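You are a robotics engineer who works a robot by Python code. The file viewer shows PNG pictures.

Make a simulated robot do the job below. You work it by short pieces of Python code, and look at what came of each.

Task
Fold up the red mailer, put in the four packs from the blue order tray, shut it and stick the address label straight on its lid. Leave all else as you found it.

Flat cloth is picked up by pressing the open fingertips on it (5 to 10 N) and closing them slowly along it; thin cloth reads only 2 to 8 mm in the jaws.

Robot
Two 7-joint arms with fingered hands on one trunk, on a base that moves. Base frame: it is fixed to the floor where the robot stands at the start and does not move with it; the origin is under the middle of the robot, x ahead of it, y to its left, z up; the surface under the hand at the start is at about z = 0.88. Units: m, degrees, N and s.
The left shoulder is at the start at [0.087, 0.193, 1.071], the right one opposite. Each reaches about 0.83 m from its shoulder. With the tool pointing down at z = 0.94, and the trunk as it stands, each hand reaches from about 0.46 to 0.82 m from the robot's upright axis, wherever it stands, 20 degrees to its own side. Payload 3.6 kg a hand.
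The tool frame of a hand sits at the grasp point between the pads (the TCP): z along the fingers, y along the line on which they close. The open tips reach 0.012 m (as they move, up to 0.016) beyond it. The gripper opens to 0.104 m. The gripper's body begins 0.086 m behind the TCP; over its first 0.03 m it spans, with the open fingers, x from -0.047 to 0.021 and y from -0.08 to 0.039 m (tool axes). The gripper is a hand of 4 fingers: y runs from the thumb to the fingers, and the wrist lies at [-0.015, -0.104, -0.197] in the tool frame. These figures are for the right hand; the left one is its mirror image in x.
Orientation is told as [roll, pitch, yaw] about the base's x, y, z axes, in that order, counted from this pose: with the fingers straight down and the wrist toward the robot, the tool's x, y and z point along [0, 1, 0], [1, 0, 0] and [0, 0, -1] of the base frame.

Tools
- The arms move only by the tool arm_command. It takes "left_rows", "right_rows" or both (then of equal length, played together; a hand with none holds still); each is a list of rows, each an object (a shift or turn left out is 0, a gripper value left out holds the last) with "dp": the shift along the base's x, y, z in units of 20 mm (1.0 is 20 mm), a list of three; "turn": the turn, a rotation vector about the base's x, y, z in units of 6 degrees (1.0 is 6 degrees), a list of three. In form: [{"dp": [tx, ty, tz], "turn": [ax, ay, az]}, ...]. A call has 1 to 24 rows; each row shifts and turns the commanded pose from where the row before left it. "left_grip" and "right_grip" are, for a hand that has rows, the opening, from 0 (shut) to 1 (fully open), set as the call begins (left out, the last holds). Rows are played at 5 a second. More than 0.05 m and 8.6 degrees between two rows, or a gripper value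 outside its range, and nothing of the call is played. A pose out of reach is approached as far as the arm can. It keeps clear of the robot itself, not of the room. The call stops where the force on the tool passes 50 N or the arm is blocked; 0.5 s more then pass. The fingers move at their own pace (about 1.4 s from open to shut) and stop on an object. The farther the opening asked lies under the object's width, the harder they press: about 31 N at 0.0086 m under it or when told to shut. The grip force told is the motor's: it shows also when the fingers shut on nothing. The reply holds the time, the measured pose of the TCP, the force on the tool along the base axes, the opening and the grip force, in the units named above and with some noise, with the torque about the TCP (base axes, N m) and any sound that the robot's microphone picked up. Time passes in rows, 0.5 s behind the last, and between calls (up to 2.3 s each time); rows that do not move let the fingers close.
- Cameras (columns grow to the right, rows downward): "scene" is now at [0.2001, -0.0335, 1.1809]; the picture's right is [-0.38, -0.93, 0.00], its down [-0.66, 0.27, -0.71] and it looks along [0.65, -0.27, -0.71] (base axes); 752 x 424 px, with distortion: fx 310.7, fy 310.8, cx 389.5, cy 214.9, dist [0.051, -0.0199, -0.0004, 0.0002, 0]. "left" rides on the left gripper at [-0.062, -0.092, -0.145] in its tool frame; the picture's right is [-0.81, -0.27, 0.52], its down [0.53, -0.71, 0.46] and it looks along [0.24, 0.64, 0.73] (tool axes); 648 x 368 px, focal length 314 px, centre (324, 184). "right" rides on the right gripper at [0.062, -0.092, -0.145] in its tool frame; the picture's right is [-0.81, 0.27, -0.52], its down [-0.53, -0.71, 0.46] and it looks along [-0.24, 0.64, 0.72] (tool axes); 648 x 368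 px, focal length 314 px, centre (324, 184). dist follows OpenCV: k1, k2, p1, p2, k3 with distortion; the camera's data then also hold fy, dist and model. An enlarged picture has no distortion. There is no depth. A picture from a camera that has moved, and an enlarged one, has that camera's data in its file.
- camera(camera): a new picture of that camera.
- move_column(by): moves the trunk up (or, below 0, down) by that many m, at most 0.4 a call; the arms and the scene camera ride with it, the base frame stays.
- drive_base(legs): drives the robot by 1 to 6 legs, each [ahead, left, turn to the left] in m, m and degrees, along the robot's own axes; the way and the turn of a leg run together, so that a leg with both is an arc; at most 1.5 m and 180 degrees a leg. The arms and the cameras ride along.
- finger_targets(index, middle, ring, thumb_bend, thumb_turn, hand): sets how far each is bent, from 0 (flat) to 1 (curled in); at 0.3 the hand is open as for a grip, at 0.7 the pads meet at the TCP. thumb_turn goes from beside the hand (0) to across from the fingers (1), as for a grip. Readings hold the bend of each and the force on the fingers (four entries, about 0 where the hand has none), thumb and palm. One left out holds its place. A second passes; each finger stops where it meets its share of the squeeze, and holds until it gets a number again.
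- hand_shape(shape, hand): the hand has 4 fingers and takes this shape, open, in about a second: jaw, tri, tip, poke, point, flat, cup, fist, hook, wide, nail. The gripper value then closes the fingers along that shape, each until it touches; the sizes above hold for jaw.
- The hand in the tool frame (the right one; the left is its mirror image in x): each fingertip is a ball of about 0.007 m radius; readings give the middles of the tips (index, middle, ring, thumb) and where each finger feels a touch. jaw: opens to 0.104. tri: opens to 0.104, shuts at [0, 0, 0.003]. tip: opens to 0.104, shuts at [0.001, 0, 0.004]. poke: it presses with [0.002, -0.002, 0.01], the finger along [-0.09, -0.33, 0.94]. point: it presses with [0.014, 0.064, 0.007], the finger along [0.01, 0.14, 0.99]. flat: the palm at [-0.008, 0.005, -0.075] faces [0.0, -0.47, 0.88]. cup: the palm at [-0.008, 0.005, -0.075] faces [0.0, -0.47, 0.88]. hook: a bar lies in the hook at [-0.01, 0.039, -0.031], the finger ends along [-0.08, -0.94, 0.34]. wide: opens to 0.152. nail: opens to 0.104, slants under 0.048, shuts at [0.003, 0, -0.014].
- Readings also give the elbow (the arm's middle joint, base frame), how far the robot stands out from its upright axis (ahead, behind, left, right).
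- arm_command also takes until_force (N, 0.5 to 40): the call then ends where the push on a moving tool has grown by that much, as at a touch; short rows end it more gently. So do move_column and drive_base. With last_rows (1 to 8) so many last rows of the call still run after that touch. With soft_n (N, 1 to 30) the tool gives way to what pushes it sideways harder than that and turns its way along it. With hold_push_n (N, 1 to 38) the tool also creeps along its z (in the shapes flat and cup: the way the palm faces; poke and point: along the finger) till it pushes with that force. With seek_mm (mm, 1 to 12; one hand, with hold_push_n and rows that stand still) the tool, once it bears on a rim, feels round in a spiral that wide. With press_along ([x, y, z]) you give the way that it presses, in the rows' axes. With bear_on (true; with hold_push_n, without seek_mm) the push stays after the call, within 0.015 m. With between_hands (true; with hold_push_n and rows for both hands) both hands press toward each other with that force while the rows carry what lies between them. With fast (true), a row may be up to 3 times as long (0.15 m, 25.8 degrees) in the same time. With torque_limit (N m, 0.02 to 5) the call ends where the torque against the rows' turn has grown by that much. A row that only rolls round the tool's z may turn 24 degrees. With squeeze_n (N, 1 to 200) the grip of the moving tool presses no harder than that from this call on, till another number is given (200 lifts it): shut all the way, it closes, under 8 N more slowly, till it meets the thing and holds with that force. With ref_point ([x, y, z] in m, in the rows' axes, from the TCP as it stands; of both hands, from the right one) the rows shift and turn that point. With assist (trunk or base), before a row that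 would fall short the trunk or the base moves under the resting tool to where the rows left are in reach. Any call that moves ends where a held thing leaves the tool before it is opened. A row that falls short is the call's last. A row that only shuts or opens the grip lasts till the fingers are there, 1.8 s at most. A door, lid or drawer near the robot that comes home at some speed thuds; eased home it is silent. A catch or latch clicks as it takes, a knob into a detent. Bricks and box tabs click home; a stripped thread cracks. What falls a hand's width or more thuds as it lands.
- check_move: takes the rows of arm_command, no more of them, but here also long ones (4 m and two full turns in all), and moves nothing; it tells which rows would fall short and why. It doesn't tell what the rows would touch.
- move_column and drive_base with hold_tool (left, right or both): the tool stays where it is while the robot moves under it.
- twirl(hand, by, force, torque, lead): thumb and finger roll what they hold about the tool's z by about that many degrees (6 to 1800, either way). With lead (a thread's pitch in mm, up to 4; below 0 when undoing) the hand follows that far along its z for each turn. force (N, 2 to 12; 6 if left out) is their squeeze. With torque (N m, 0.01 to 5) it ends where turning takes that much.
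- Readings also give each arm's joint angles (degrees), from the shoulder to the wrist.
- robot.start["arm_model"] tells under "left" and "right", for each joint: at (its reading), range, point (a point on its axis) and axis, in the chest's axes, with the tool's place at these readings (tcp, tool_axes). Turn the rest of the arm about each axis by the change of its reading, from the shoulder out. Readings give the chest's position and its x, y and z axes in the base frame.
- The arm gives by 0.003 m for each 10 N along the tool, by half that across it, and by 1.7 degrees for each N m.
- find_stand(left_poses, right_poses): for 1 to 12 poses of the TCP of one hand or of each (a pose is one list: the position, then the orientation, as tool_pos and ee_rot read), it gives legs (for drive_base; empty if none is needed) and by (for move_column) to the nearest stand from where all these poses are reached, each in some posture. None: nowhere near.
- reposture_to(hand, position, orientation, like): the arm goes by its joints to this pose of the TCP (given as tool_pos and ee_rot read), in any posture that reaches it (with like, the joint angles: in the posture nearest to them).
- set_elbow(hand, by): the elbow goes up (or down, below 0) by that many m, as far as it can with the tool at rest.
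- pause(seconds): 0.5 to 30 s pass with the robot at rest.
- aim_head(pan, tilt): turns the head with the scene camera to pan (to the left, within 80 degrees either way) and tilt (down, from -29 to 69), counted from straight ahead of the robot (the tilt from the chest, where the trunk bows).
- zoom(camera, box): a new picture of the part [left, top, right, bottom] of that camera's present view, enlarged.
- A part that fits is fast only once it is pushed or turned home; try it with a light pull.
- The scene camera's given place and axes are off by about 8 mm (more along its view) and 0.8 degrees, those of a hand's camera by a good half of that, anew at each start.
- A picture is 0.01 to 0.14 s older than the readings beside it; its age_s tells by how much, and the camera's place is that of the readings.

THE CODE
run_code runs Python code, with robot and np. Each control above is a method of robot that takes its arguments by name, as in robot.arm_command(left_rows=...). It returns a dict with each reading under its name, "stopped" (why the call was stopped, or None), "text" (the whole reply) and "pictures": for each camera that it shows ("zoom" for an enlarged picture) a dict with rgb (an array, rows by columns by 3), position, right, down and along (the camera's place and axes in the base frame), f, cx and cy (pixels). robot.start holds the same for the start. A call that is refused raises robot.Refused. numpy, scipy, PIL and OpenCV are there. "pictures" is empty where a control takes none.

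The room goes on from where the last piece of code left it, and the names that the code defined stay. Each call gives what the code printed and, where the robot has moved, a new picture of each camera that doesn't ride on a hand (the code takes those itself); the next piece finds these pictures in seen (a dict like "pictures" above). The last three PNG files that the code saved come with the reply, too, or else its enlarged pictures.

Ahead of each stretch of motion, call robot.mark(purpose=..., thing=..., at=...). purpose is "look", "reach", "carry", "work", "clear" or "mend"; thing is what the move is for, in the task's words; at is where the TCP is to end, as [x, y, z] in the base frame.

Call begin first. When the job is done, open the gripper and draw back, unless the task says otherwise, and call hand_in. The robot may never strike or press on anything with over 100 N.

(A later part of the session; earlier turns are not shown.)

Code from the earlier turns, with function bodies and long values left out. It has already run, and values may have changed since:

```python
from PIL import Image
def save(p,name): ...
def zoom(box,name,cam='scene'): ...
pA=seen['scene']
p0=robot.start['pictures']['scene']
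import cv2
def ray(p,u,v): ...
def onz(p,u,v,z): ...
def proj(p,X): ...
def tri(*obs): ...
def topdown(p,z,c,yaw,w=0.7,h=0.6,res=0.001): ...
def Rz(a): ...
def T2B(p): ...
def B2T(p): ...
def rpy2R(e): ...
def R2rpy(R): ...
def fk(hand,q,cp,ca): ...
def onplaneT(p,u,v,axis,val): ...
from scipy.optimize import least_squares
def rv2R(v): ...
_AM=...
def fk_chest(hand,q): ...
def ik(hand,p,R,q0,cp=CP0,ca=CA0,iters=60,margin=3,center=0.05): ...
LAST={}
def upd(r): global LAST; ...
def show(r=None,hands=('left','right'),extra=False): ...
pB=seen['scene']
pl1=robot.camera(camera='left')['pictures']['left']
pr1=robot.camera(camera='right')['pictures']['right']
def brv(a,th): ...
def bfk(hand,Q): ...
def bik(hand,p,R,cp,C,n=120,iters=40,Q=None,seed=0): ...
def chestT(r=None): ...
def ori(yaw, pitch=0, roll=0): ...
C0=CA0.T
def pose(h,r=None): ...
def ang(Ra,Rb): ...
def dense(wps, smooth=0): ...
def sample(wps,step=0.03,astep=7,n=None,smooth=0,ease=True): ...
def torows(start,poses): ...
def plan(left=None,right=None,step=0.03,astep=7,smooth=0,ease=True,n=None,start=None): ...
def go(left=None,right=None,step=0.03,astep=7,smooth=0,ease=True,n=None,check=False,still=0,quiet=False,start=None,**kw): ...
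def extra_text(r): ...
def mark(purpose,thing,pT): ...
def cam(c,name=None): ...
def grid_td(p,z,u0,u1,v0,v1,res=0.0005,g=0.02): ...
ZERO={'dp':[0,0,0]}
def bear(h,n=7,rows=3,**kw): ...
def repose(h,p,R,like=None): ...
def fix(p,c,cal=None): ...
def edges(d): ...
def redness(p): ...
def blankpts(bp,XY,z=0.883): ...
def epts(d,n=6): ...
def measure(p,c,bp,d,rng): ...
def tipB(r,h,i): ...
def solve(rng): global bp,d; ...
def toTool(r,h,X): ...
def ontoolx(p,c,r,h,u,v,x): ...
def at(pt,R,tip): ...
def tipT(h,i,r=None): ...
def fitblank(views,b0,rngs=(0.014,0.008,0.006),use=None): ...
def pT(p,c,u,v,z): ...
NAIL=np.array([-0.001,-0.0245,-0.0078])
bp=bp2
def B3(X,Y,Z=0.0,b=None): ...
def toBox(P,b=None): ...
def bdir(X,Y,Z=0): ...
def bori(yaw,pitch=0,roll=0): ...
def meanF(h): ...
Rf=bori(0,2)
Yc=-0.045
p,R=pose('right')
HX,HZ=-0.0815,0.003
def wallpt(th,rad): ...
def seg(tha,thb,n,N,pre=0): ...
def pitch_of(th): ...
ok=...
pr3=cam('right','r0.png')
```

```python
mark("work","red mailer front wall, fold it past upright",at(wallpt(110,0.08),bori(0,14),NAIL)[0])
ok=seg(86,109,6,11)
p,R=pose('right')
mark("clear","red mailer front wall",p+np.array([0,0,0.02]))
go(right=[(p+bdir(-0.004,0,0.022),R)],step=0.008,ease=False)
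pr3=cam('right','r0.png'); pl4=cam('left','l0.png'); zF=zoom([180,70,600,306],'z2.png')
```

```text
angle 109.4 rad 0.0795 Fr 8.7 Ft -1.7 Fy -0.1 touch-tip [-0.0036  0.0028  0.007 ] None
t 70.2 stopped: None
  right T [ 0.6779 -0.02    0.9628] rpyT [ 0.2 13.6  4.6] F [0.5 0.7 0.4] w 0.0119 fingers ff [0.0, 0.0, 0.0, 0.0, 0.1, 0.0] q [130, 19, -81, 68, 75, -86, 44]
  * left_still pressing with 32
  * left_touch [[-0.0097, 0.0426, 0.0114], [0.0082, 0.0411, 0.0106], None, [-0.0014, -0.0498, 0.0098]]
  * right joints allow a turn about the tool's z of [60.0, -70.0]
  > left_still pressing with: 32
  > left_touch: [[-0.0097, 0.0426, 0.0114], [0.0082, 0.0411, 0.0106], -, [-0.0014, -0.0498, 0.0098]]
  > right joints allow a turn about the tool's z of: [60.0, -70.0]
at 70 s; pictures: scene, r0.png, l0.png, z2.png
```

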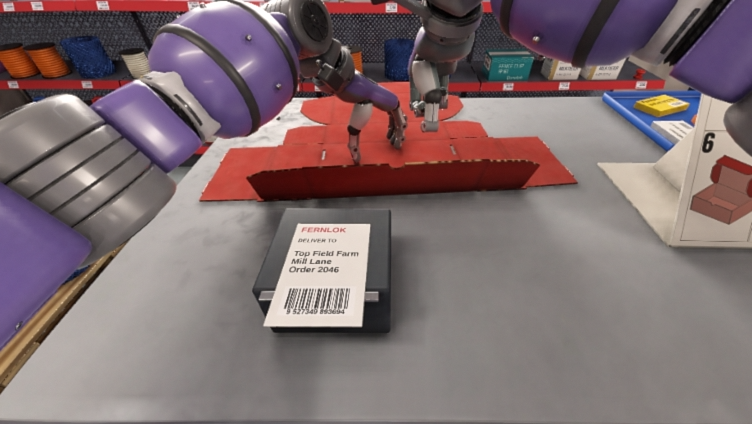

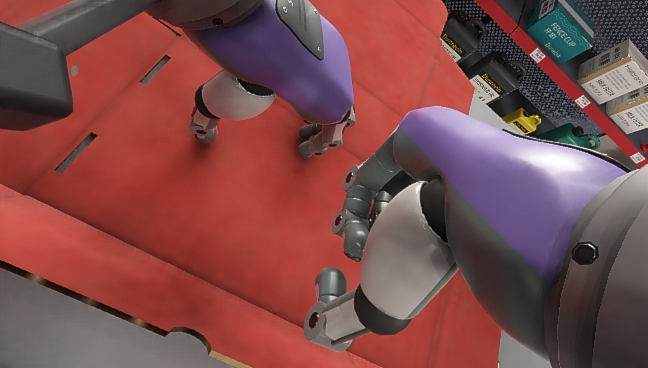

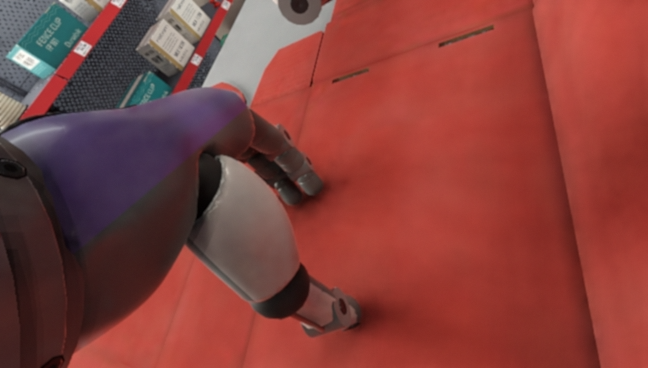

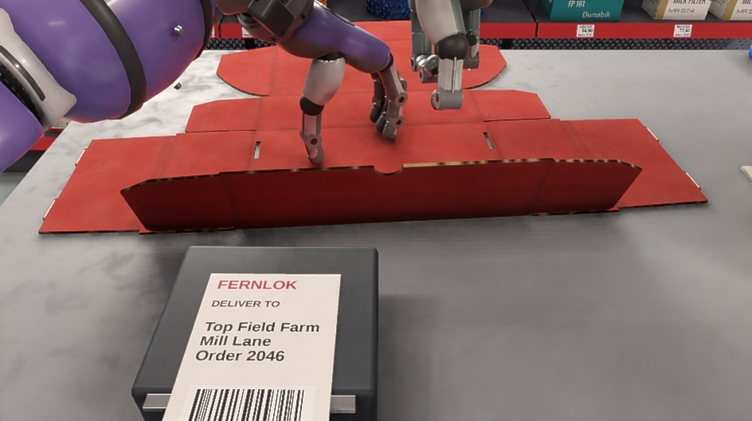

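```python
# panels in flat coordinates (X,Y): name: (parent, hinge point, outward direction, polygon)
def mk():
    Pn={'floor':(None,None,None,[(-.0815,-.1255),(.0815,-.1255),(.0815,.1255),(-.0815,.1255)]),
     'F':('floor',(-.0815,0),(-1,0),[(-.0815,-.123),(-.163,-.123),(-.163,-.011),(-.153,0),(-.163,.011),(-.163,.123),(-.0815,.123)]),
     'B':('floor',(.0815,0),(1,0),[(.0815,-.123),(.163,-.123),(.163,.123),(.0815,.123)]),
     'lid':('B',(.163,0),(1,0),[(.163,-.1145),(.322,-.1145),(.322,.1145),(.163,.1145)]),
     'tuck':('lid',(.322,0),(1,0),[(.322,-.11),(.378,-.11),(.392,-.104),(.398,-.09),(.398,.09),(.392,.104),(.378,.11),(.322,.11)])}
    for s,n in ((1,'L'),(-1,'R')):
        Pn['eF'+n]=('F',(0,s*.123),(0,s),[(-.0845,s*.123),(-.0845,s*.197),(-.088,s*.2),(-.146,s*.2),(-.157,s*.176),(-.16,s*.123)])
        Pn['eB'+n]=('B',(0,s*.123),(0,s),[(.0845,s*.123),(.0845,s*.197),(.088,s*.2),(.146,s*.2),(.157,s*.176),(.16,s*.123)])
        Pn['o'+n]=('floor',(0,s*.1255),(0,s),[(-.083,s*.1255),(-.083,s*.207),(.083,s*.207),(.083,s*.1255)])
        Pn['s'+n]=('o'+n,(0,s*.2085),(0,s),[(-.079,s*.2085),(-.079,s*.2145),(.079,s*.2145),(.079,s*.2085)])
        Pn['i'+n]=('s'+n,(0,s*.2145),(0,s),[(-.079,s*.2145),(-.0758,s*.2927),(.0758,s*.2927),(.079,s*.2145)])
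        Pn['d'+n]=('lid',(0,s*.1145),(0,s),[(.164,s*.1145),(.168,s*.135),(.185,s*.158),(.21,s*.176),(.232,s*.186),(.288,s*.186),(.315,s*.1145)])
    return Pn
PN=mk(); ANG={k:0.0 for k in PN}
def xf(name,A):
    par,hp,od,_=PN[name]
    if par is None: return np.eye(3),np.zeros(3)
    Rp,tp=xf(par,A); o=np.array([*od,0.]); ax=np.cross(o,[0,0,1.]); Rl=rv2R(ax*np.radians(A.get(name,0))); h=np.array([*hp,0.003])
    return Rp@Rl, Rp@(h-Rl@h)+tp
def mpt(name,X,Y,Z=0.003,A=None):
    R,t=xf(name,A or ANG); return R@np.array([X,Y,Z])+t
def overlay(p,c,A=None,b=None,name=None,only=None,scale=1):
    im=p['rgb'].copy(); q=fix(p,c)
    if scale!=1: im=cv2.resize(im,None,fx=scale,fy=scale,interpolation=cv2.INTER_CUBIC)
    for k in (only or PN):
        X=np.array([T2B(B3(*mpt(k,x,y,A=A),b=b)) for x,y in PN[k][3]]); uv=(proj(q,X)+0.5)*scale-0.5
        if np.abs(uv).max()<5000: cv2.polylines(im,[(uv*16).astype(np.int32)],True,(0,255,255),1,cv2.LINE_AA,4)
    if name: Image.fromarray(im).save(name)
    return im
def fitang(obs,keys,fitb=False):
    # obs: (picture,camera,panel,X,Y,Z,u,v)
    global bp
    def res(x):
        A=dict(ANG); A.update(zip(keys,x[:len(keys)])); b=x[len(keys):]*[0.001,0.001,0.01] if fitb else bp
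        return np.concatenate([(proj(fix(p,c),T2B(B3(*mpt(k,X,Y,Z,A),b=b)))[0]-(u,v))/p['f']*314 for p,c,k,X,Y,Z,u,v in obs])
    s=least_squares(res,np.r_[[ANG[k] for k in keys],bp/[0.001,0.001,0.01]] if fitb else np.array([ANG[k] for k in keys],float))
    ANG.update(zip(keys,s.x[:len(keys)]))
    if fitb: bp=s.x[len(keys):]*[0.001,0.001,0.01]; print('blank',bp[:2].round(4),np.degrees(bp[2]).round(2))
    print({k:round(ANG[k],1) for k in keys},'res',s.fun.round(1))
bp=fitblank([('scene',zF),('right',pr3),('left',pl4)],bp,use=lambda P:P[0]>-0.083)
ANG['F']=70
fitang([(pr3,'right','F',-.163,-.011,.003,211,350),(pr3,'right','F',-.163,.011,.003,167,331),(zF,'scene','F',-.163,-.011,.003,404,163)],['F'])
overlay(zF,'scene',name='t0.png',scale=2); overlay(pr3,'right',name='t1.png',scale=2);
```

```text
blank [0.7094 0.0293] yaw 4.85 [83, 14, 6] rms 0.61
{'F': np.float64(70.0)} res [ 2.   1.4  2.7  1.9 -0.7 -1.4]
at 70 s; pictures: t0.png, t1.png
```

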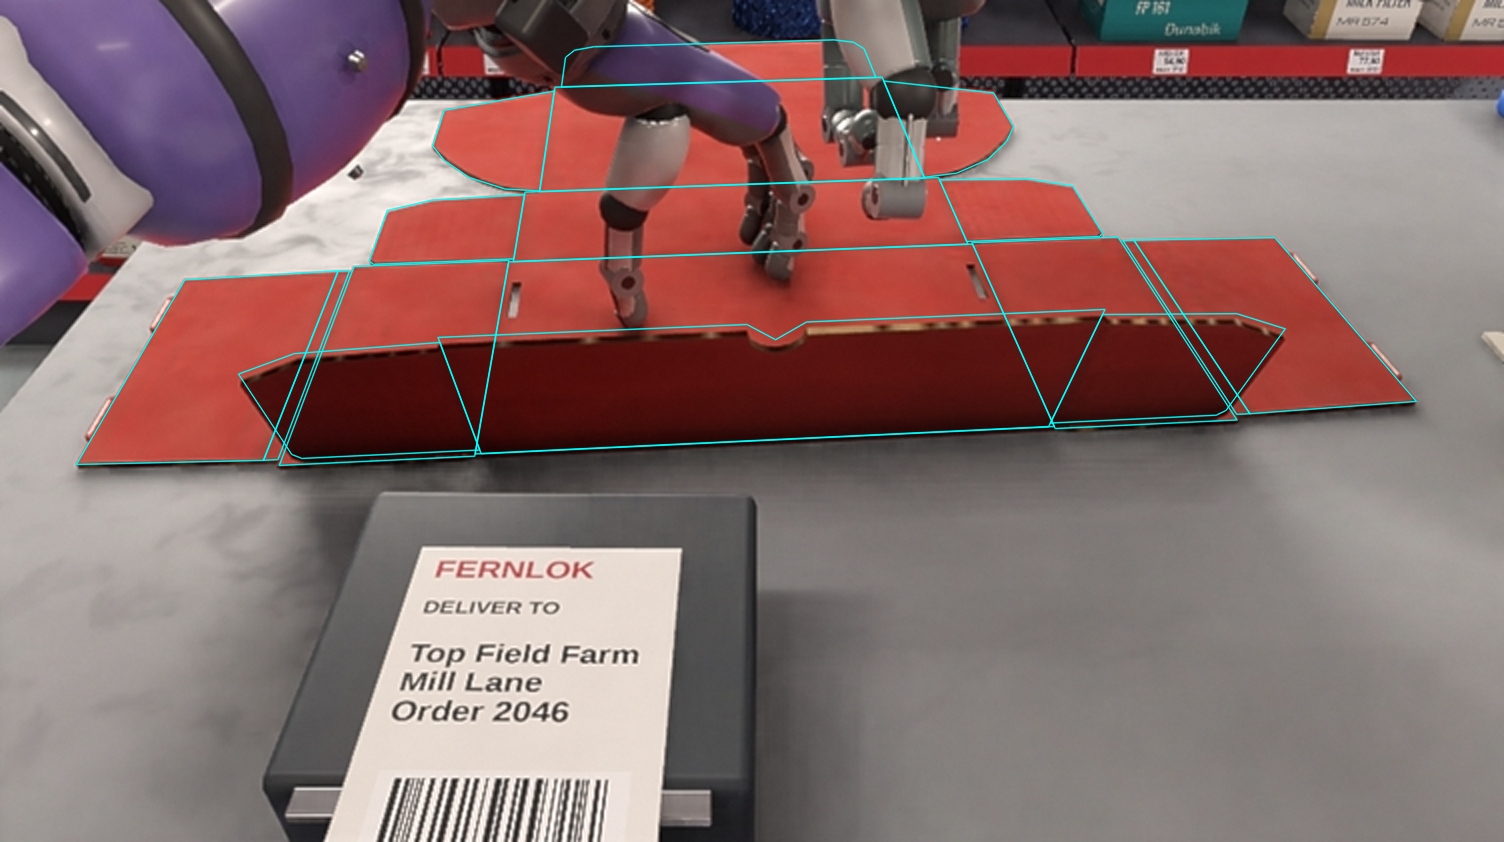

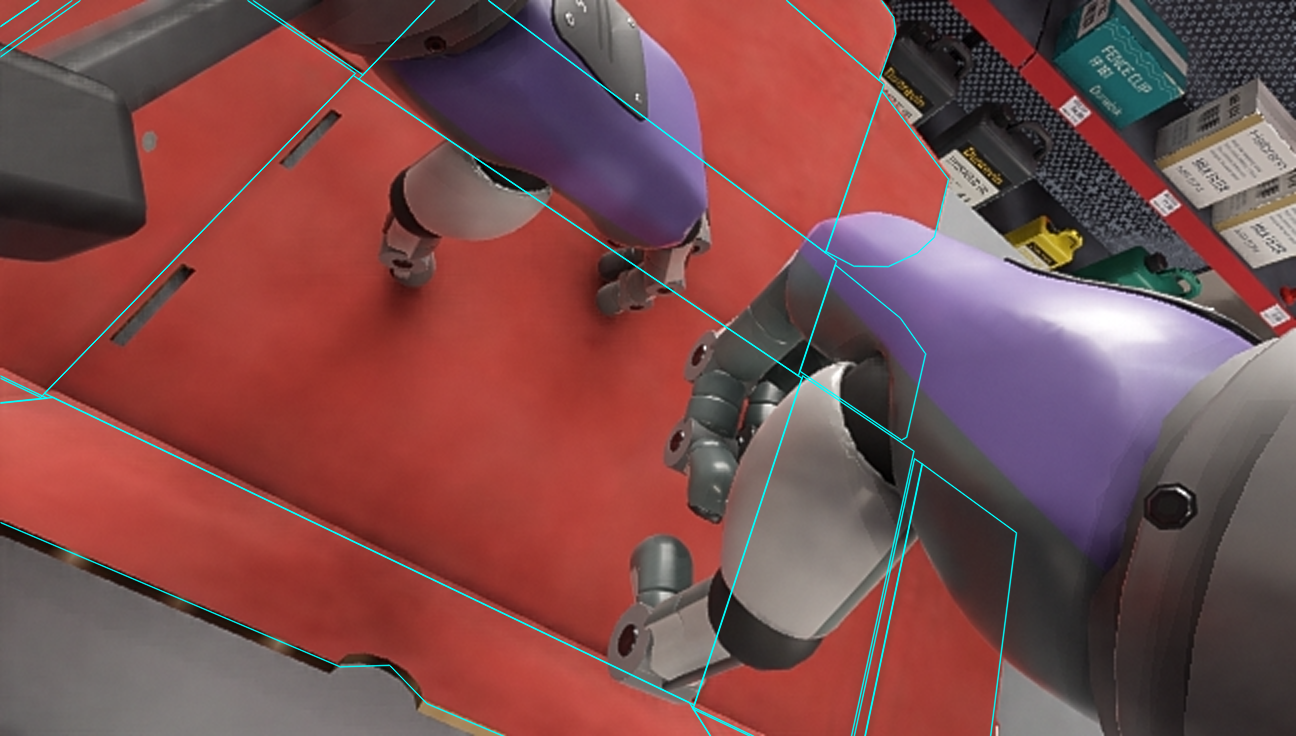

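```python
BALL=np.array([0.001,-0.0287,-0.0148])
def behindF(th,s=0.068,off=0.011,Y=-0.08):
    a=np.radians(th); return B3(HX-s*np.cos(a)-off*np.sin(a),Y,0.002+s*np.sin(a)-off*np.cos(a))
Rw=bori(3,10)
W=[at(B3(-0.125,-0.07,0.105),Rw,BALL),at(behindF(68,off=0.018),Rw,BALL)]
mark("reach","red mailer front wall",W[-1][0])
go(right=W,smooth=0.015,step=0.025,quiet=True)
W=[at(behindF(t),Rw,BALL) for t in (75,85,95,105,115,125,135)]
mark("work","red mailer front wall, fold it past upright",W[-1][0])
go(right=W,step=0.011,still=2); print(meanF('right'))
zF=zoom([180,70,600,306],'z2.png'); pl4=cam('left','l0.png'); pr3=cam('right','r0.png')
```

```text
t 74.4 stopped: None
  right T [ 0.7002 -0.053   0.9166] rpyT [-0.1 10.2  8.1] F [-4.6 -0.3  2.5] w 0.0144 fingers ff [0.0, 0.0, 0.0, 0.0, 5.3, 0.1] q [125, 24, -81, 70, 71, -78, 39]
  * left_mean force [3.17, 1.19, 30.65]
  * left_still pressing with 32
  * left_touch [[-0.0088, 0.0432, 0.0109], [0.0069, 0.0424, 0.0116], None, [-0.0021, -0.0495, 0.0111]]
  * right_mean force [-5.07, 1.8, 1.7]
  * right_touch [None, None, None, [-0.002, -0.0262, -0.0058]]
  * right joints allow a turn about the tool's z of [70.0, -60.0]
  > left_mean force: [3.17, 1.19, 30.65]
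  > left_still pressing with: 32
  > left_touch: [[-0.0088, 0.0432, 0.0109], [0.0069, 0.0424, 0.0116], -, [-0.0021, -0.0495, 0.0111]]
  > right_mean force: [-5.07, 1.8, 1.7]
  > right_touch: [-, -, -, [-0.002, -0.0262, -0.0058]]
  > right joints allow a turn about the tool's z of: [70.0, -60.0]
[-5.37427728 -0.24908574  1.7       ]
at 74 s; pictures: scene, z2.png, l0.png, r0.png
```

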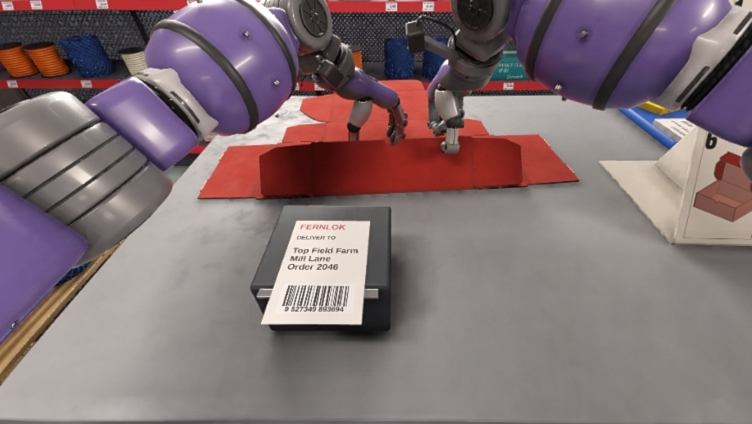

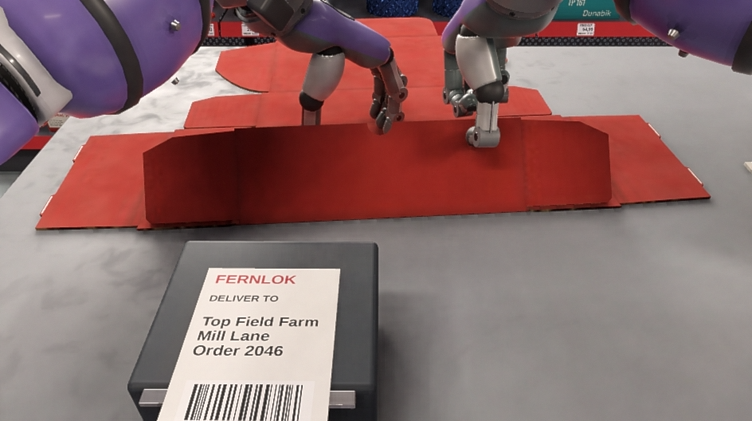

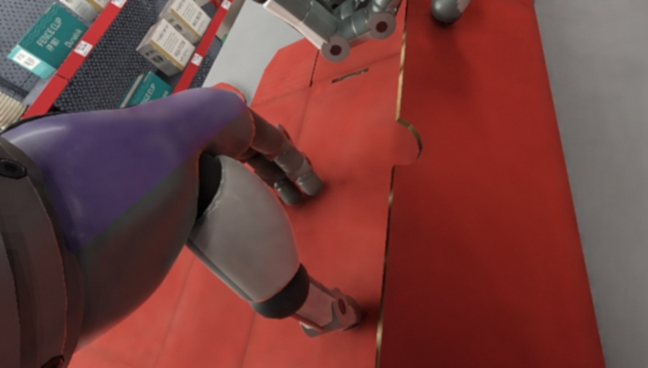

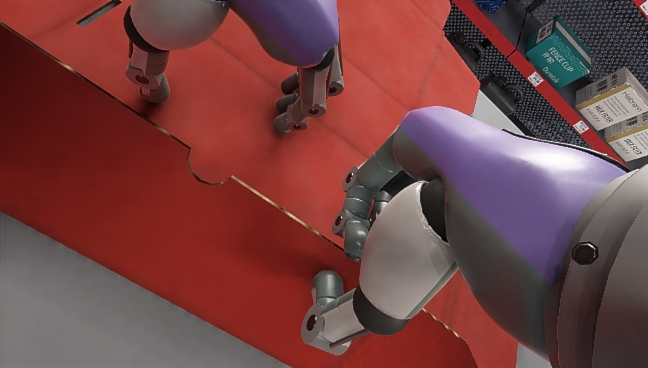

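```python
ANG['F']=130
fitang([(pr3,'right','F',-.163,-.011,0,230,177),(pr3,'right','F',-.163,.011,0,188,147),(pl4,'left','F',-.163,-.011,0,399,119),(pl4,'left','F',-.163,.011,0,394,165)],['F'])
W=[at(behindF(t),Rw,BALL) for t in (125,115,105,95,85)]+[at(behindF(80,s=0.085,off=0.016),Rw,BALL),at(B3(-0.108,-0.08,0.112),Rw,BALL)]
mark("clear","red mailer front wall",W[-1][0])
go(right=W,step=0.016,quiet=True)
zF=zoom([180,70,600,306]),None if False else None
```

```text
{'F': np.float64(136.2)} res [ 1.5 -2.7  2.1 -0.3 -1.6 -2.8 -0.4 -2. ]
Traceback (most recent call last):
  File "code44", line 7, in <module>
    zF=zoom([180,70,600,306]),None if False else None
       ~~~~^^^^^^^^^^^^^^^^^^
TypeError: zoom() missing 1 required positional argument: 'name'
at 76 s; pictures: scene
```

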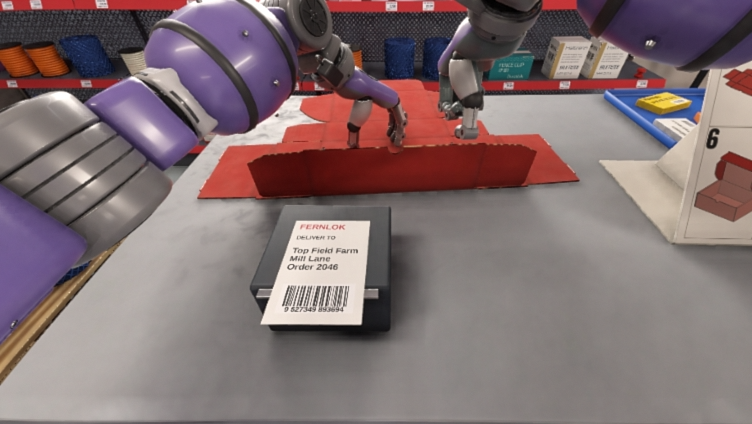

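```python
def zoom(box,name=None,cam='scene'):
    p=robot.zoom(camera=cam,box=[int(a) for a in box])['pictures']['zoom']
    if name: save(p,name)
    return p
zF=zoom([180,70,600,306]); pr3=cam('right'); pl4=cam('left')
bp=fitblank([('scene',zF),('right',pr3),('left',pl4)],bp,use=lambda P:P[0]>-0.083)
ANG['F']=88
overlay(zF,'scene',name='t0.png',scale=2); overlay(pr3,'right',name='t1.png',scale=2)
for uv in [(40,343),(256,65),(600,63),(752,345)]: print('table',pT(p0,'scene',*uv,0.88).round(4))
for uv in [(184,241),(378,243),(128,385),(378,388)]: print('disp',pT(zF,'scene',*uv,0.95).round(4))
for uv in [(400,209),(535,151),(342,171)]: print('card',pT(pA,'scene',*uv,0.88).round(4))
bl=pT(pA,'scene',400,209,0.88); print(onplaneT(fix(pA,'scene'),338,26,1,bl[1]))
X,e=tri((fix(pA,'scene'),338,26),(fix(pr1,'right'),433,16)); print(B2T(X),e)
X,e=tri((fix(p0,'scene'),10,186),(fix(pB,'scene'),3,206),(fix(pl1,'left'),122,352)); print('roll',B2T(X),e)
```

```text
blank [0.71   0.0292] yaw 5.02 [81, 23, 7] rms 0.5
table [0.3261 0.3633 0.88  ]
table [1.004  0.3734 0.88  ]
table [ 1.0086 -0.4586  0.88  ]
table [ 0.3283 -0.2849  0.88  ]
disp [0.5148 0.1482 0.95  ]
disp [0.514  0.0267 0.95  ]
disp [0.4076 0.1469 0.95  ]
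disp [0.4071 0.0259 0.95  ]
card [ 0.5291 -0.3287  0.88  ]
card [ 0.5102 -0.7382  0.88  ]
card [ 0.7182 -0.328   0.88  ]
[ 0.68508306 -0.32869346  1.14480141]
[ 0.68011335 -0.32639514  1.14420006] [0.0012, 0.0012]
roll [1.02262546 1.29924503 0.48406455] [0.0142, 0.0132, 0.013]
at 76 s; pictures: t0.png, t1.png
```

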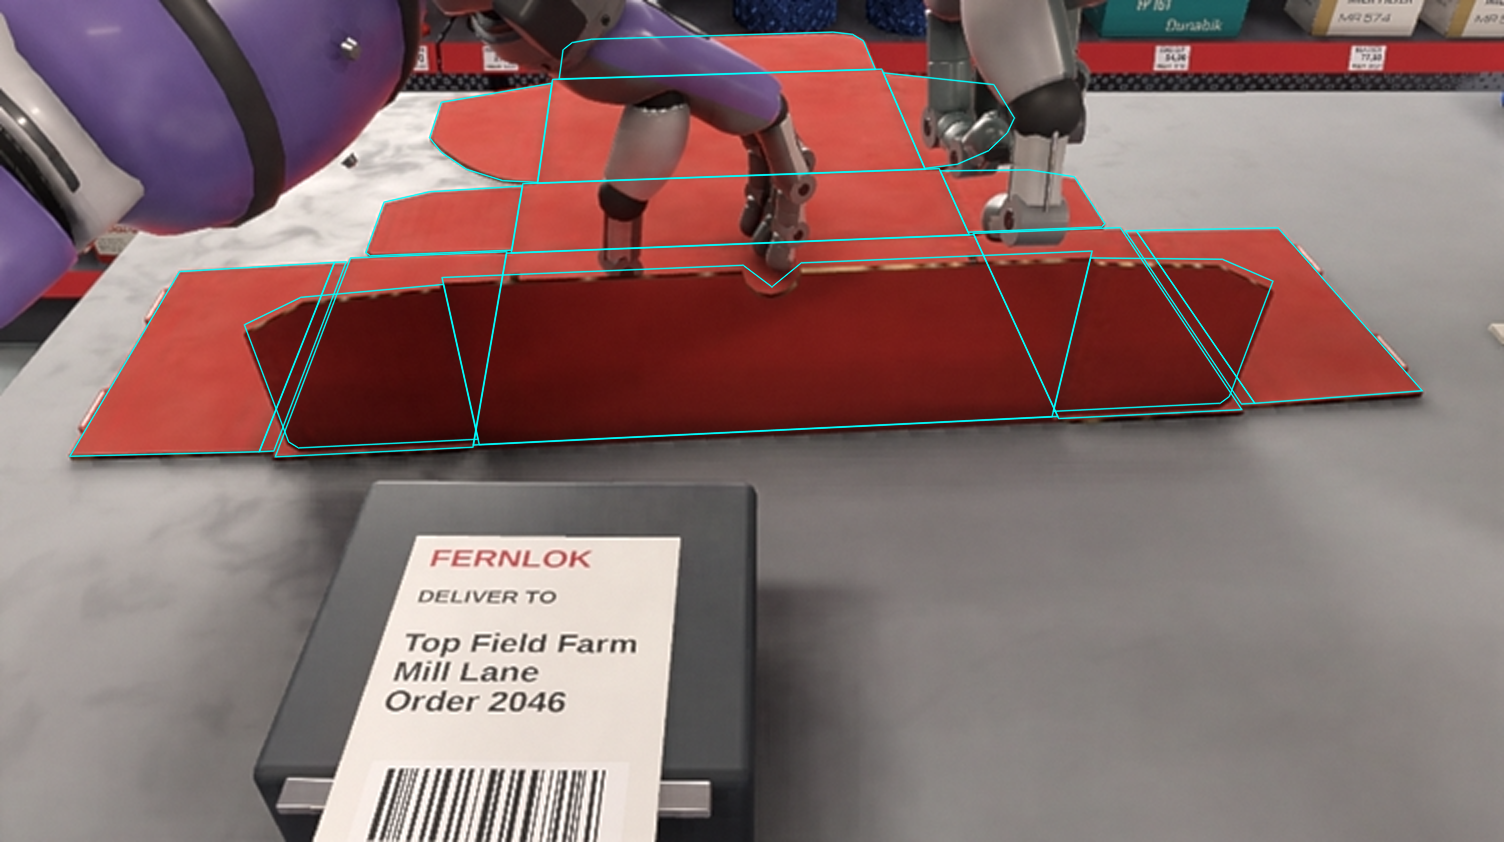

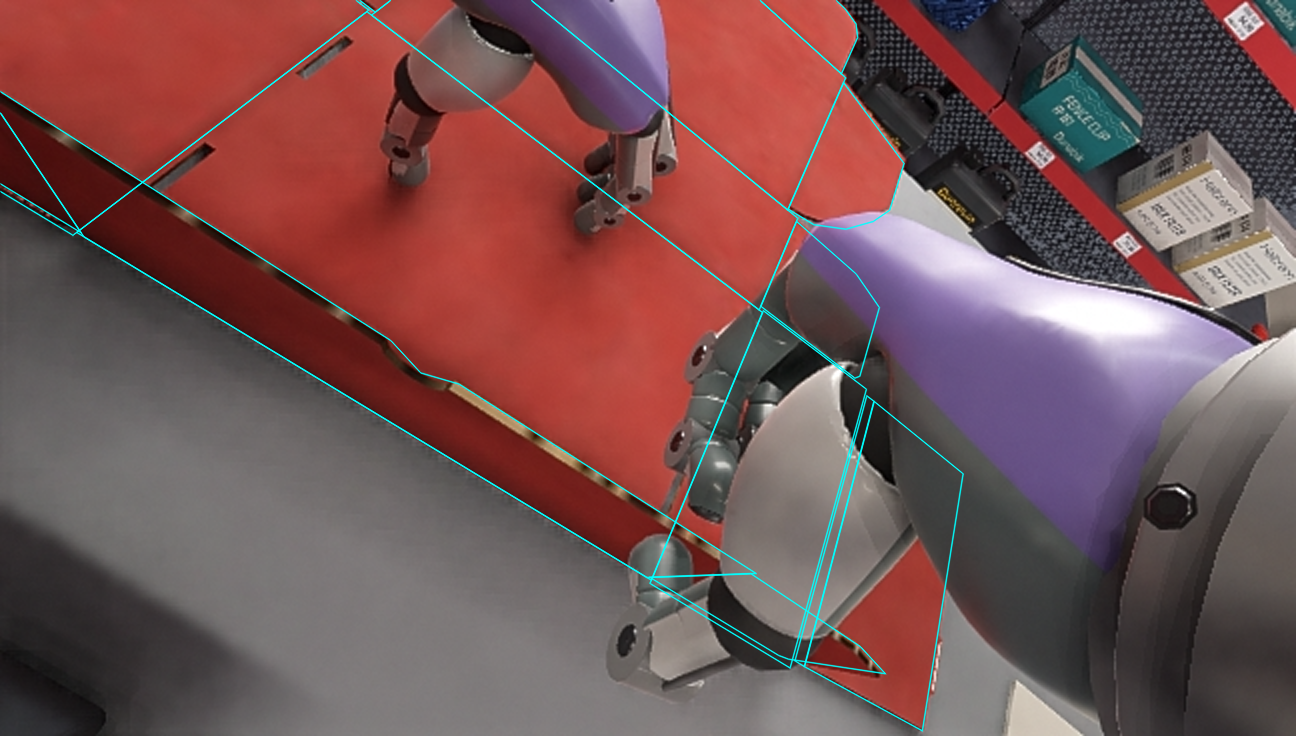

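```python
def xf(name,A):
    par,hp,od,_=PN[name]
    if par is None: return np.eye(3),np.zeros(3)
    Rp,tp=xf(par,A); o=np.array([*od,0.]); ax=np.cross(o,[0,0,1.]); Rl=rv2R(ax*np.radians(A.get(name,0))); h=np.array([*hp,0.0015])
    return Rp@Rl, Rp@(h-Rl@h)+tp
def zy(z,y):
    z=np.array(z,float); z/=np.linalg.norm(z); y=np.array(y,float); y=y-z*(y@z); y/=np.linalg.norm(y); return np.c_[np.cross(y,z),y,z]
def sd(a): return np.sin(np.radians(a))
def cd(a): return np.cos(np.radians(a))
def chest_at(u,v,hd=0):
    return np.array([u,v,0])+Rz(hd)@np.array([0.0705,0,1.081]), Rz(hd)@C0
def best(h,p,R,cp,C,fam=True):
    Q,m,pts=bik(h,np.array(p,float),R,cp,C,n=80,iters=30)
    g=(pts[:,3,2]>0.98)
    if not g.any(): return '--'
    out=[]
    for gg in (g&(Q[:,5]<0),g&(Q[:,5]>=0)):
        if gg.any():
            i=np.argmax(np.where(gg,m,-1)); out.append('%2.0f [%s] el%.2f'%(m[i],' '.join('%d'%a for a in Q[i]),pts[i,3,2]))
        else: out.append('--')
    return ' / '.join(out)
bt=np.array([0.675,0.22,np.radians(3)]); cp,C=chest_at(0.16,0.15)
for az in (90,70):
  for th,phi in ((0,0),(0,25),(0,45),(45,60),(90,85),(140,105)):
    R=Rz(3)@zy([cd(az)*cd(15),-sd(az)*cd(15),-sd(15)],[sd(phi),0,-cd(phi)])
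    s=0.14; c=B3(0.0815+s*cd(th)+0.01*sd(th),0.14,s*sd(th)-0.01*cd(th),b=bt)
    p,_=at(c,R,[-0.006,0.04,0.003])
    print(az,th,phi,p.round(3),best('left',p,R,cp,C))
```

```text
90 0 0 [0.883 0.364 0.909] --
90 0 25 [0.866 0.364 0.903] 38 [114 37 -71 40 114 -73 74] el1.03 / 38 [111 36 -61 40 -73 76 -104] el1.02
90 0 45 [0.856 0.367 0.893] 54 [101 45 -57 57 109 -60 62] el0.99 / 54 [100 44 -55 57 -71 61 -117] el0.99
90 45 60 [0.817 0.367 0.986] 57 [97 54 -45 77 106 -58 63] el1.00 / 55 [94 52 -41 77 -76 60 -115] el0.99
90 90 85 [0.719 0.366 1.018] 24 [103 79 -67 104 139 -29 29] el1.05 / 22 [99 79 -62 104 -41 30 -149] el1.05
90 140 105 [0.611 0.364 0.963] 18 [6 128 -21 120 -106 -61 -95] el1.22 / 23 [131 95 -115 120 12 27 132] el1.06
70 0 0 [0.886 0.362 0.909] 37 [118 34 -76 39 113 -76 113] el1.05 / 37 [119 34 -77 39 -65 76 -66] el1.05
70 0 25 [0.87  0.357 0.903] 58 [109 48 -69 69 97 -56 111] el1.02 / 59 [110 48 -71 69 -80 56 -68] el1.02
70 0 45 [0.859 0.356 0.893] 61 [107 55 -77 82 91 -35 104] el1.02 / 61 [105 55 -74 82 -90 36 -75] el1.01
70 45 60 [0.82  0.354 0.985] 45 [101 63 -60 99 77 -38 107] el1.02 / 45 [116 65 -80 99 -98 30 -70] el1.05
70 90 85 [0.72  0.353 1.015] 21 [137 84 -107 123 34 -12 135] el1.07 / 21 [118 84 -87 123 -138 13 -51] el1.06
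70 140 105 [0.613 0.352 0.96 ]  8 [141 101 -130 136 -87 -14 -136] el1.04 /  8 [105 98 -98 136 93 21 44] el1.07
at 76 s; pictures: none, as the robot has not moved
```

```python
JAWL=np.array([[-0.0068,0.043,0.0041],[0.0111,0.043,0.0036],[0.0275,0.0442,-0.0005],[0.0004,-0.0445,0.003]])
def lidpose(th,phi,az=85,el=15,s=0.155,Y=0.152,gap=0.0,b=None):
    b=bp if b is None else b
    Rb=zy([cd(az)*cd(el),-sd(az)*cd(el),-sd(el)],[sd(phi),0,-cd(phi)])
    n=np.array([sd(th),0,-cd(th)]); t=np.array([cd(th),0,sd(th)])
    tips=JAWL[:3]@Rb.T; rel=tips-tips[1]
    c=np.array([0.0815,Y,0.0015])+s*t+n*(0.0085+gap-(rel@n).min())
    return B3(*(c-tips[1]),b=b), Rz(np.degrees(b[2]))@Rb
def follow(h,W,q0,cp,C,verbose=True):
    q=np.array(q0,float); out=[]
    for p,R in W:
        q,ep,er,pts=ik(h,np.array(p),R,q,cp,C.T,iters=25,center=0.02); rg=_AM[h][5]
        out.append(q)
        if verbose: print(np.round(p,3),'err %.1fmm %.1f'%(ep*1000,er),'m%2.0f'%np.minimum(q-rg[:,0],rg[:,1]-q).min(),np.round(q).astype(int),'el',pts[3].round(2),'wr',pts[5].round(2))
    return out
bt=np.array([0.678,0.228,np.radians(3)]); cp,C=chest_at(0.15,0.15)
def phi_of(th): return np.interp(th,[0,90,142],[25,65,85])
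def az_of(th): return np.interp(th,[0,90,142],[78,90,100])
def el_of(th): return np.interp(th,[0,90,142],[15,15,25])
W=[lidpose(t,phi_of(t),az_of(t),el_of(t),b=bt) for t in (0,15,30,45,60,75,90,105,120,130,142)]
follow('left',W,[114,37,-71,40,114,-73,74],cp,C);
for Xh,Yh,yaw in ((-0.02,0.02,70),(-0.02,0.02,55),(0.0,-0.24,80),(0.0,-0.24,20)):
    print(best('right',B3(Xh,Yh,0.0145,b=bt),ori(yaw+3),cp,C))
```

```text
[0.9   0.382 0.909] err 0.0mm 0.0 m30 [116  33 -68  32 109 -69  81] el [0.51 0.49 1.04] wr [0.8  0.53 1.04]
[0.892 0.382 0.95 ] err 0.0mm 0.0 m40 [116  38 -65  42 106 -68  80] el [0.5  0.51 1.05] wr [0.79 0.53 1.08]
[0.874 0.381 0.989] err 0.0mm 0.0 m48 [116  43 -61  54 104 -67  80] el [0.48 0.54 1.05] wr [0.76 0.54 1.11]
[0.845 0.38  1.022] err 0.0mm 0.0 m49 [114  50 -57  66 104 -66  80] el [0.46 0.56 1.04] wr [0.73 0.54 1.13]
[0.811 0.38  1.045] err 0.0mm 0.0 m51 [110  56 -53  76 105 -64  78] el [0.43 0.59 1.04] wr [0.7  0.54 1.14]
[0.772 0.379 1.059] err 0.0mm 0.0 m54 [105  62 -48  86 108 -61  75] el [0.4  0.61 1.04] wr [0.66 0.55 1.15]
[0.731 0.379 1.064] err 0.0mm 0.0 m48 [ 98  69 -43  96 113 -57  70] el [0.36 0.63 1.03] wr [0.62 0.56 1.14]
[0.69  0.379 1.06 ] err 0.0mm 0.0 m40 [ 91  76 -38 104 118 -53  62] el [0.33 0.64 1.04] wr [0.59 0.56 1.14]
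[0.65  0.378 1.046] err 0.0mm 0.0 m33 [ 82  85 -34 111 127 -48  50] el [0.29 0.65 1.06] wr [0.55 0.56 1.13]
[0.626 0.379 1.031] err 0.0mm 0.0 m28 [ 77  91 -35 114 136 -43  38] el [0.26 0.65 1.08] wr [0.54 0.57 1.11]
[0.6   0.379 1.009] err 0.0mm 0.0 m19 [ 79  97 -43 118 145 -40  23] el [0.24 0.65 1.1 ] wr [0.52 0.57 1.09]
44 [126 21 -88 96 90 -54 2] el1.08 /  7 [155 11 -126 96 -48 25 164] el1.22
37 [133 20 -96 101 80 -51 28] el1.11 / 22 [147 17 -114 101 -88 35 -149] el1.18
40 [130 52 -94 91 121 -64 -51] el1.09 / 42 [127 52 -90 91 -60 66 130] el1.08
27 [136 58 -101 116 71 -57 42] el1.11 / 27 [140 58 -105 116 -107 55 -137] el1.11
at 76 s; pictures: none, as the robot has not moved
```

```python
pl,Rl=pose('left'); rel=toBox(pl); tgt=B3(*rel,b=bt); dyaw=np.degrees(bt[2]-bp[2])
mark("carry","red mailer, slide it to the table's left edge",tgt)
r=upd(robot.arm_command(left_rows=[ZERO]*3,hold_push_n=10)); show(hands=['left'])
pl,Rl=pose('left'); tgt[2]=pl[2]
go(left=[(tgt,Rz(dyaw)@Rl)],step=0.016,hold_push_n=10)
zF=zoom([0,70,460,330],'z2.png')
```

```text
t 77.3 stopped: None
  left T [0.7434 0.0553 0.8938] rpyT [  0.2  -0.2 -54.8] F [ 0.5  0.1 10.9] w 0.0691 jaw ff [1.8, 3.2, 0.0, 0.0, 5.2, 0.1] q [116, 11, -62, 43, 82, -69, -29]
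  * left_mean force [1.19, 0.73, 17.92]
  * left_touch [[-0.0094, 0.044, 0.0107], [0.0081, 0.0424, 0.0112], None, [-0.0026, -0.0478, 0.0112]]
  * right_mean force [-0.1, -0.14, -0.21]
  * left joints allow a turn about the tool's z of [10.0, -90.0]
t 80.5 stopped: None
  left T [0.7148 0.2453 0.8941] rpyT [  0.3  -0.8 -57.1] F [ 0.9 -3.6  9.3] w 0.0671 jaw ff [0.1, 5.6, 0.0, 0.0, 6.9, 0.1] q [110, 34, -52, 54, 88, -78, -44]
  * left_touch [None, [0.008, 0.0443, 0.0111], None, [0.0029, -0.0413, 0.011]]
  * left joints allow a turn about the tool's z of [20.0, -150.0]
  > left_touch: [-, [0.008, 0.0443, 0.0111], -, [0.0029, -0.0413, 0.011]]
  > left joints allow a turn about the tool's z of: [20.0, -150.0]
at 81 s; pictures: scene, z2.png
```

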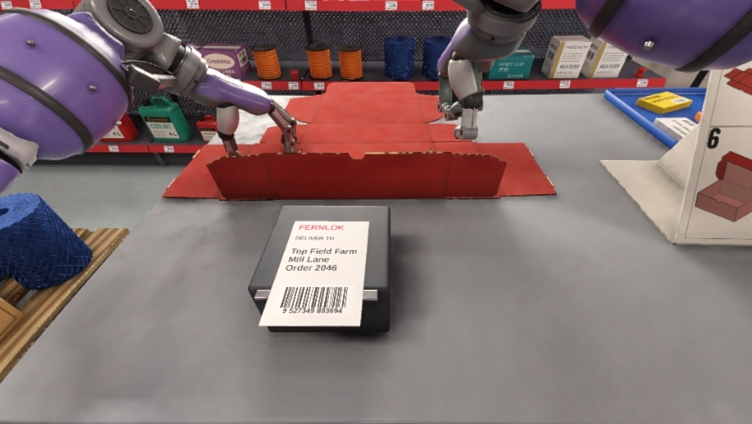

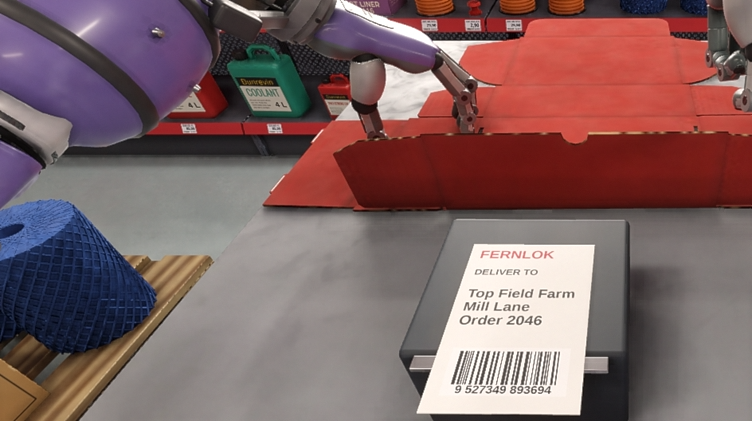

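```python
zF=zoom([150,70,570,306])
bp=fitblank([('scene',zF),('right',cam('right'))],[0.70,0.075,0.02],rngs=(0.02,0.012,0.008,0.006),use=lambda P:P[0]>-0.083)
overlay(zF,'scene',name='t0.png',scale=2)
pl,Rl=pose('left')
print(B3(-0.082,-0.08,0.07))
W=[(B3(-0.082,-0.075,0.125),bori(0,0))]
go(right=W+[(B3(-0.082,-0.075,0.06),bori(0,0)),(B3(-0.082,-0.075,0.06,b=bt),ori(3,0))],check=True)
```

```text
blank [0.6935 0.0736] yaw 1.12 [63, 16] rms 0.7
[ 0.61305232 -0.00795051  0.95      ]
11 rows: every row is in reach
right fingertips at the last pose, as now bent (base frame): [[0.597, -0.077, 0.979], [0.604, -0.095, 0.988], [0.596, -0.109, 0.996], [0.583, -0.077, 0.956]]
at 81 s; pictures: scene, t0.png
```

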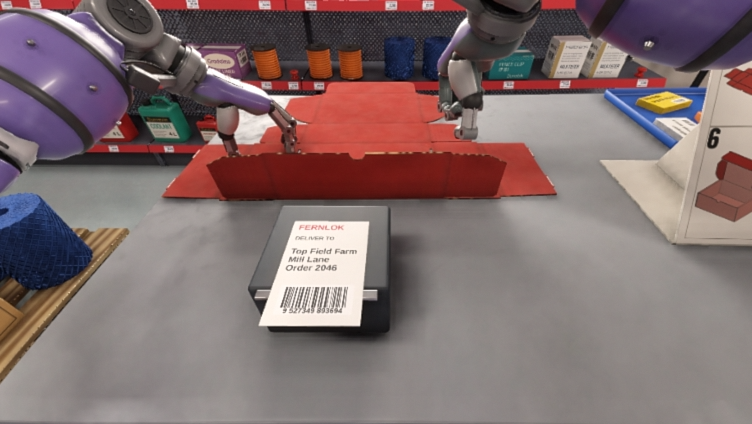

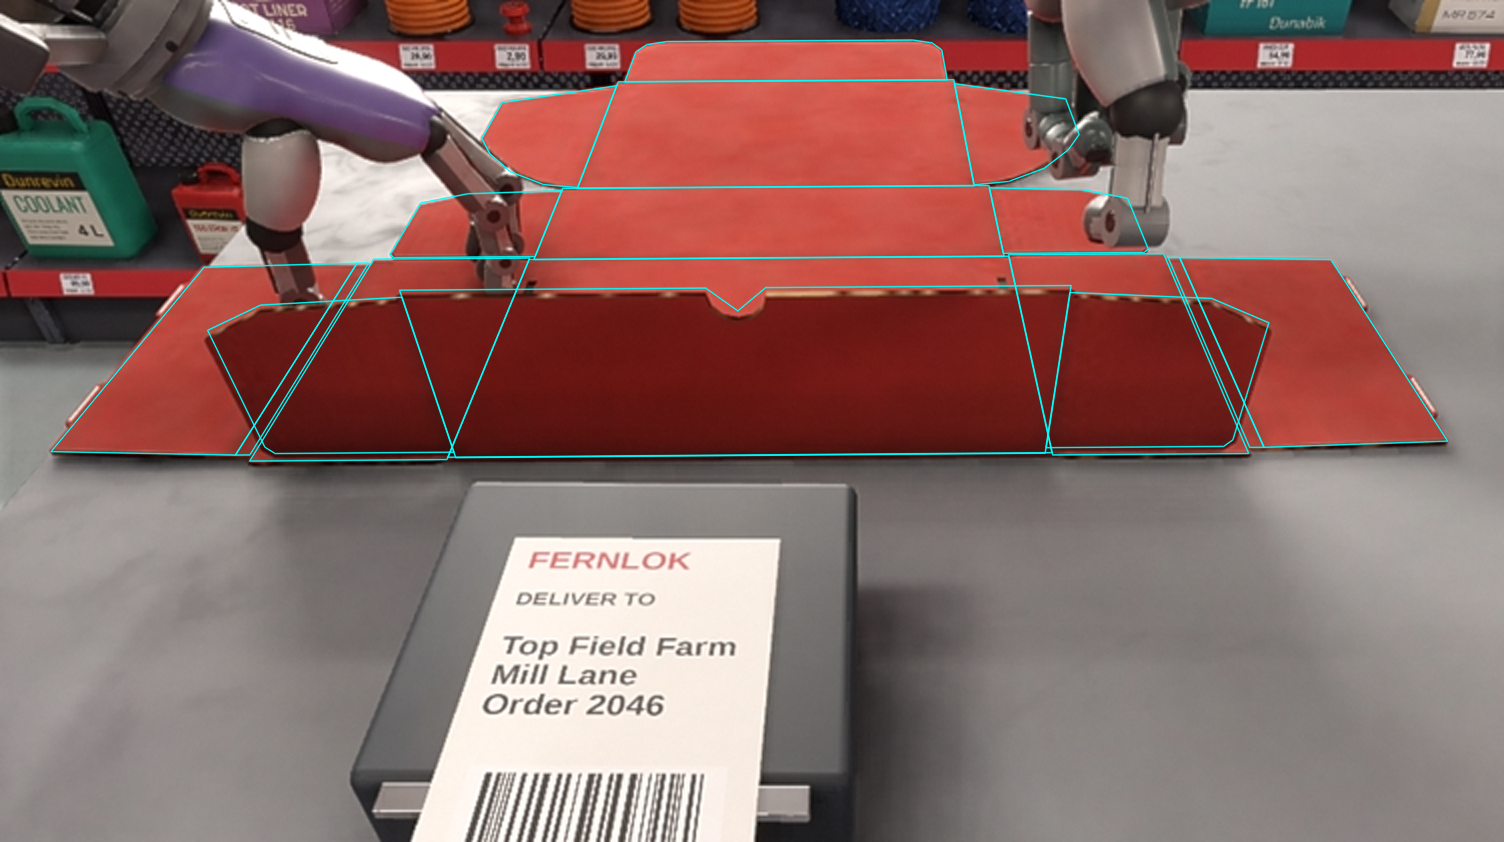

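```python
Rmid=zy([0.15,-0.75,-0.62],[0.6,0,-0.3])
pg=B3(-0.083,-0.06,0.062)
mark("reach","red mailer front wall, to slide the blank",pg)
L=[(pl+[0,0.005,0.05],Rl),([0.72,0.37,1.03],Rmid)]; Rr=[(pg+[0,0,0.06],bori(0,0))]
go(left=L,right=Rr,smooth=0.02,check=True)
go(left=L,right=Rr,smooth=0.02)
upd(robot.hand_shape(shape='jaw',hand='right'))
go(right=[(pg,bori(0,0))],right_grip=0.35,step=0.012,quiet=True)
r=upd(robot.arm_command(right_rows=[ZERO],right_grip=0.0,squeeze_n=12)); show(extra=True,hands=['right']); print(r['right_grasp_force'])
```

```text
17 rows: every row is in reach
left fingertips at the last pose, as now bent (base frame): [[0.849, 0.066, 1.016], [0.848, 0.077, 1.003], [0.846, 0.09, 0.993], [0.77, 0.072, 1.03]]
right fingertips at the last pose, as now bent (base frame): [[0.557, -0.207, 1.041], [0.563, -0.225, 1.05], [0.554, -0.239, 1.058], [0.543, -0.206, 1.018]]
t 85.1 stopped: None
  left T [0.7187 0.3732 1.0229] rpyT [-50.7  12.3  20.4] F [ 0.6  0.4 -0.2] w 0.0731 jaw ff [0.1, 0.1, 0.1, 0.0, 0.0, 0.0] q [110, 52, -42, 59, 90, -72, 41]
  right T [0.6102 0.0126 1.002 ] rpyT [0.  0.1 0.8] F [ 0.1 -0.3  0.2] w 0.0123 fingers ff [0.1, 0.0, 0.0, 0.0, 0.0, 0.0] q [134, 25, -80, 99, 66, -92, 71]
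  * left joints allow a turn about the tool's z of [50.0, -50.0]
  * right joints allow a turn about the tool's z of [110.0, -130.0]
  > left joints allow a turn about the tool's z of: [50.0, -50.0]
  > right joints allow a turn about the tool's z of: [110.0, -130.0]
t 89.7 stopped: None
  right T [0.6104 0.0128 0.9442] rpyT [-0.1  0.1  1.4] F [-0.1  0.4 -0.7] w 0.0001 jaw ff [2.3, 2.2, 2.3, 0.0, 7.2, 0.1] q [127, 26, -83, 102, 59, -87, 74]
    bend [0.71, 0.71, 0.71, 0.69, 1.0] tips [[0.0065, 0.005, 0.0027], [-0.0104, 0.0051, 0.0038], [-0.0276, 0.0038, 0.001], [0.0002, -0.0094, 0.003]]
  * left_mean force [0.04, -0.09, 0.17]
  * right_mean force [0.11, 0.21, -0.14]
  * right_touch [[0.0067, 0.0003, 0.005], [-0.011, -0.0011, 0.0042], [-0.0279, -0.0002, 0.0012], [-0.0009, -0.0041, 0.0025]]
  * right joints allow a turn about the tool's z of [110.0, -140.0]
12.2
at 90 s; pictures: scene
```

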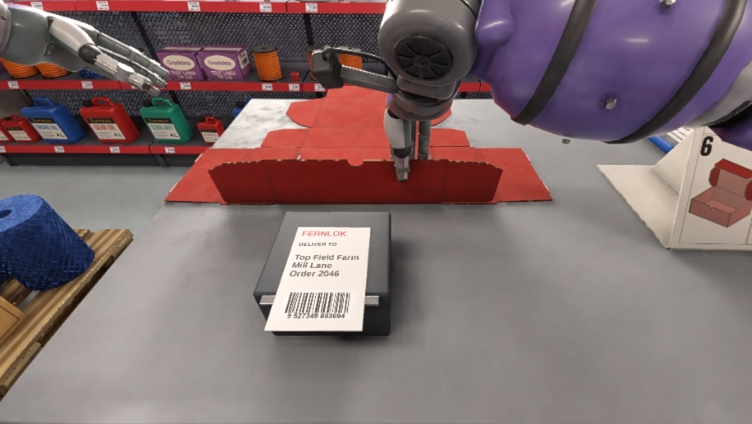

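```python
p,R=pose('right'); tgt=B3(*toBox(p),b=bt); tgt[2]=p[2]+0.0005
mark("carry","red mailer, slide it to the table's left edge",tgt)
go(right=[(tgt,Rz(np.degrees(bt[2]-bp[2]))@R)],step=0.02)
zF=zoom([30,70,490,330]); pr3=cam('right'); pl4=cam('left','l0.png')
bp=fitblank([('scene',zF),('right',pr3),('left',pl4)],bt,rngs=(0.02,0.012,0.008,0.006),use=lambda P:P[0]>-0.083)
overlay(zF,'scene',name='t0.png',scale=2); overlay(pr3,'right',name='t1.png',scale=2);
```

```text
t 91.9 stopped: None
  right T [0.5991 0.1648 0.9447] rpyT [ 0.1 -0.2  2.9] F [-0.5 -0.1  0.3] w 0.0001 jaw ff [9.8, 1.4, 0.1, 0.0, 11.6, 0.0] q [130, 0, -84, 83, 58, -90, 78]
  * right_touch [[0.008, 0.0033, 0.0035], [-0.0092, -0.0029, 0.0041], None, [0.0005, -0.0027, 0.0024]]
  * right joints allow a turn about the tool's z of [50.0, -110.0]
  > right_touch: [[0.008, 0.0033, 0.0035], [-0.0092, -0.0029, 0.0041], -, [0.0005, -0.0027, 0.0024]]
  > right joints allow a turn about the tool's z of: [50.0, -110.0]
blank [0.6957 0.2155] yaw 7.23 [2, 0, 2] rms 0.04
at 92 s; pictures: scene, l0.png, t0.png, t1.png
```

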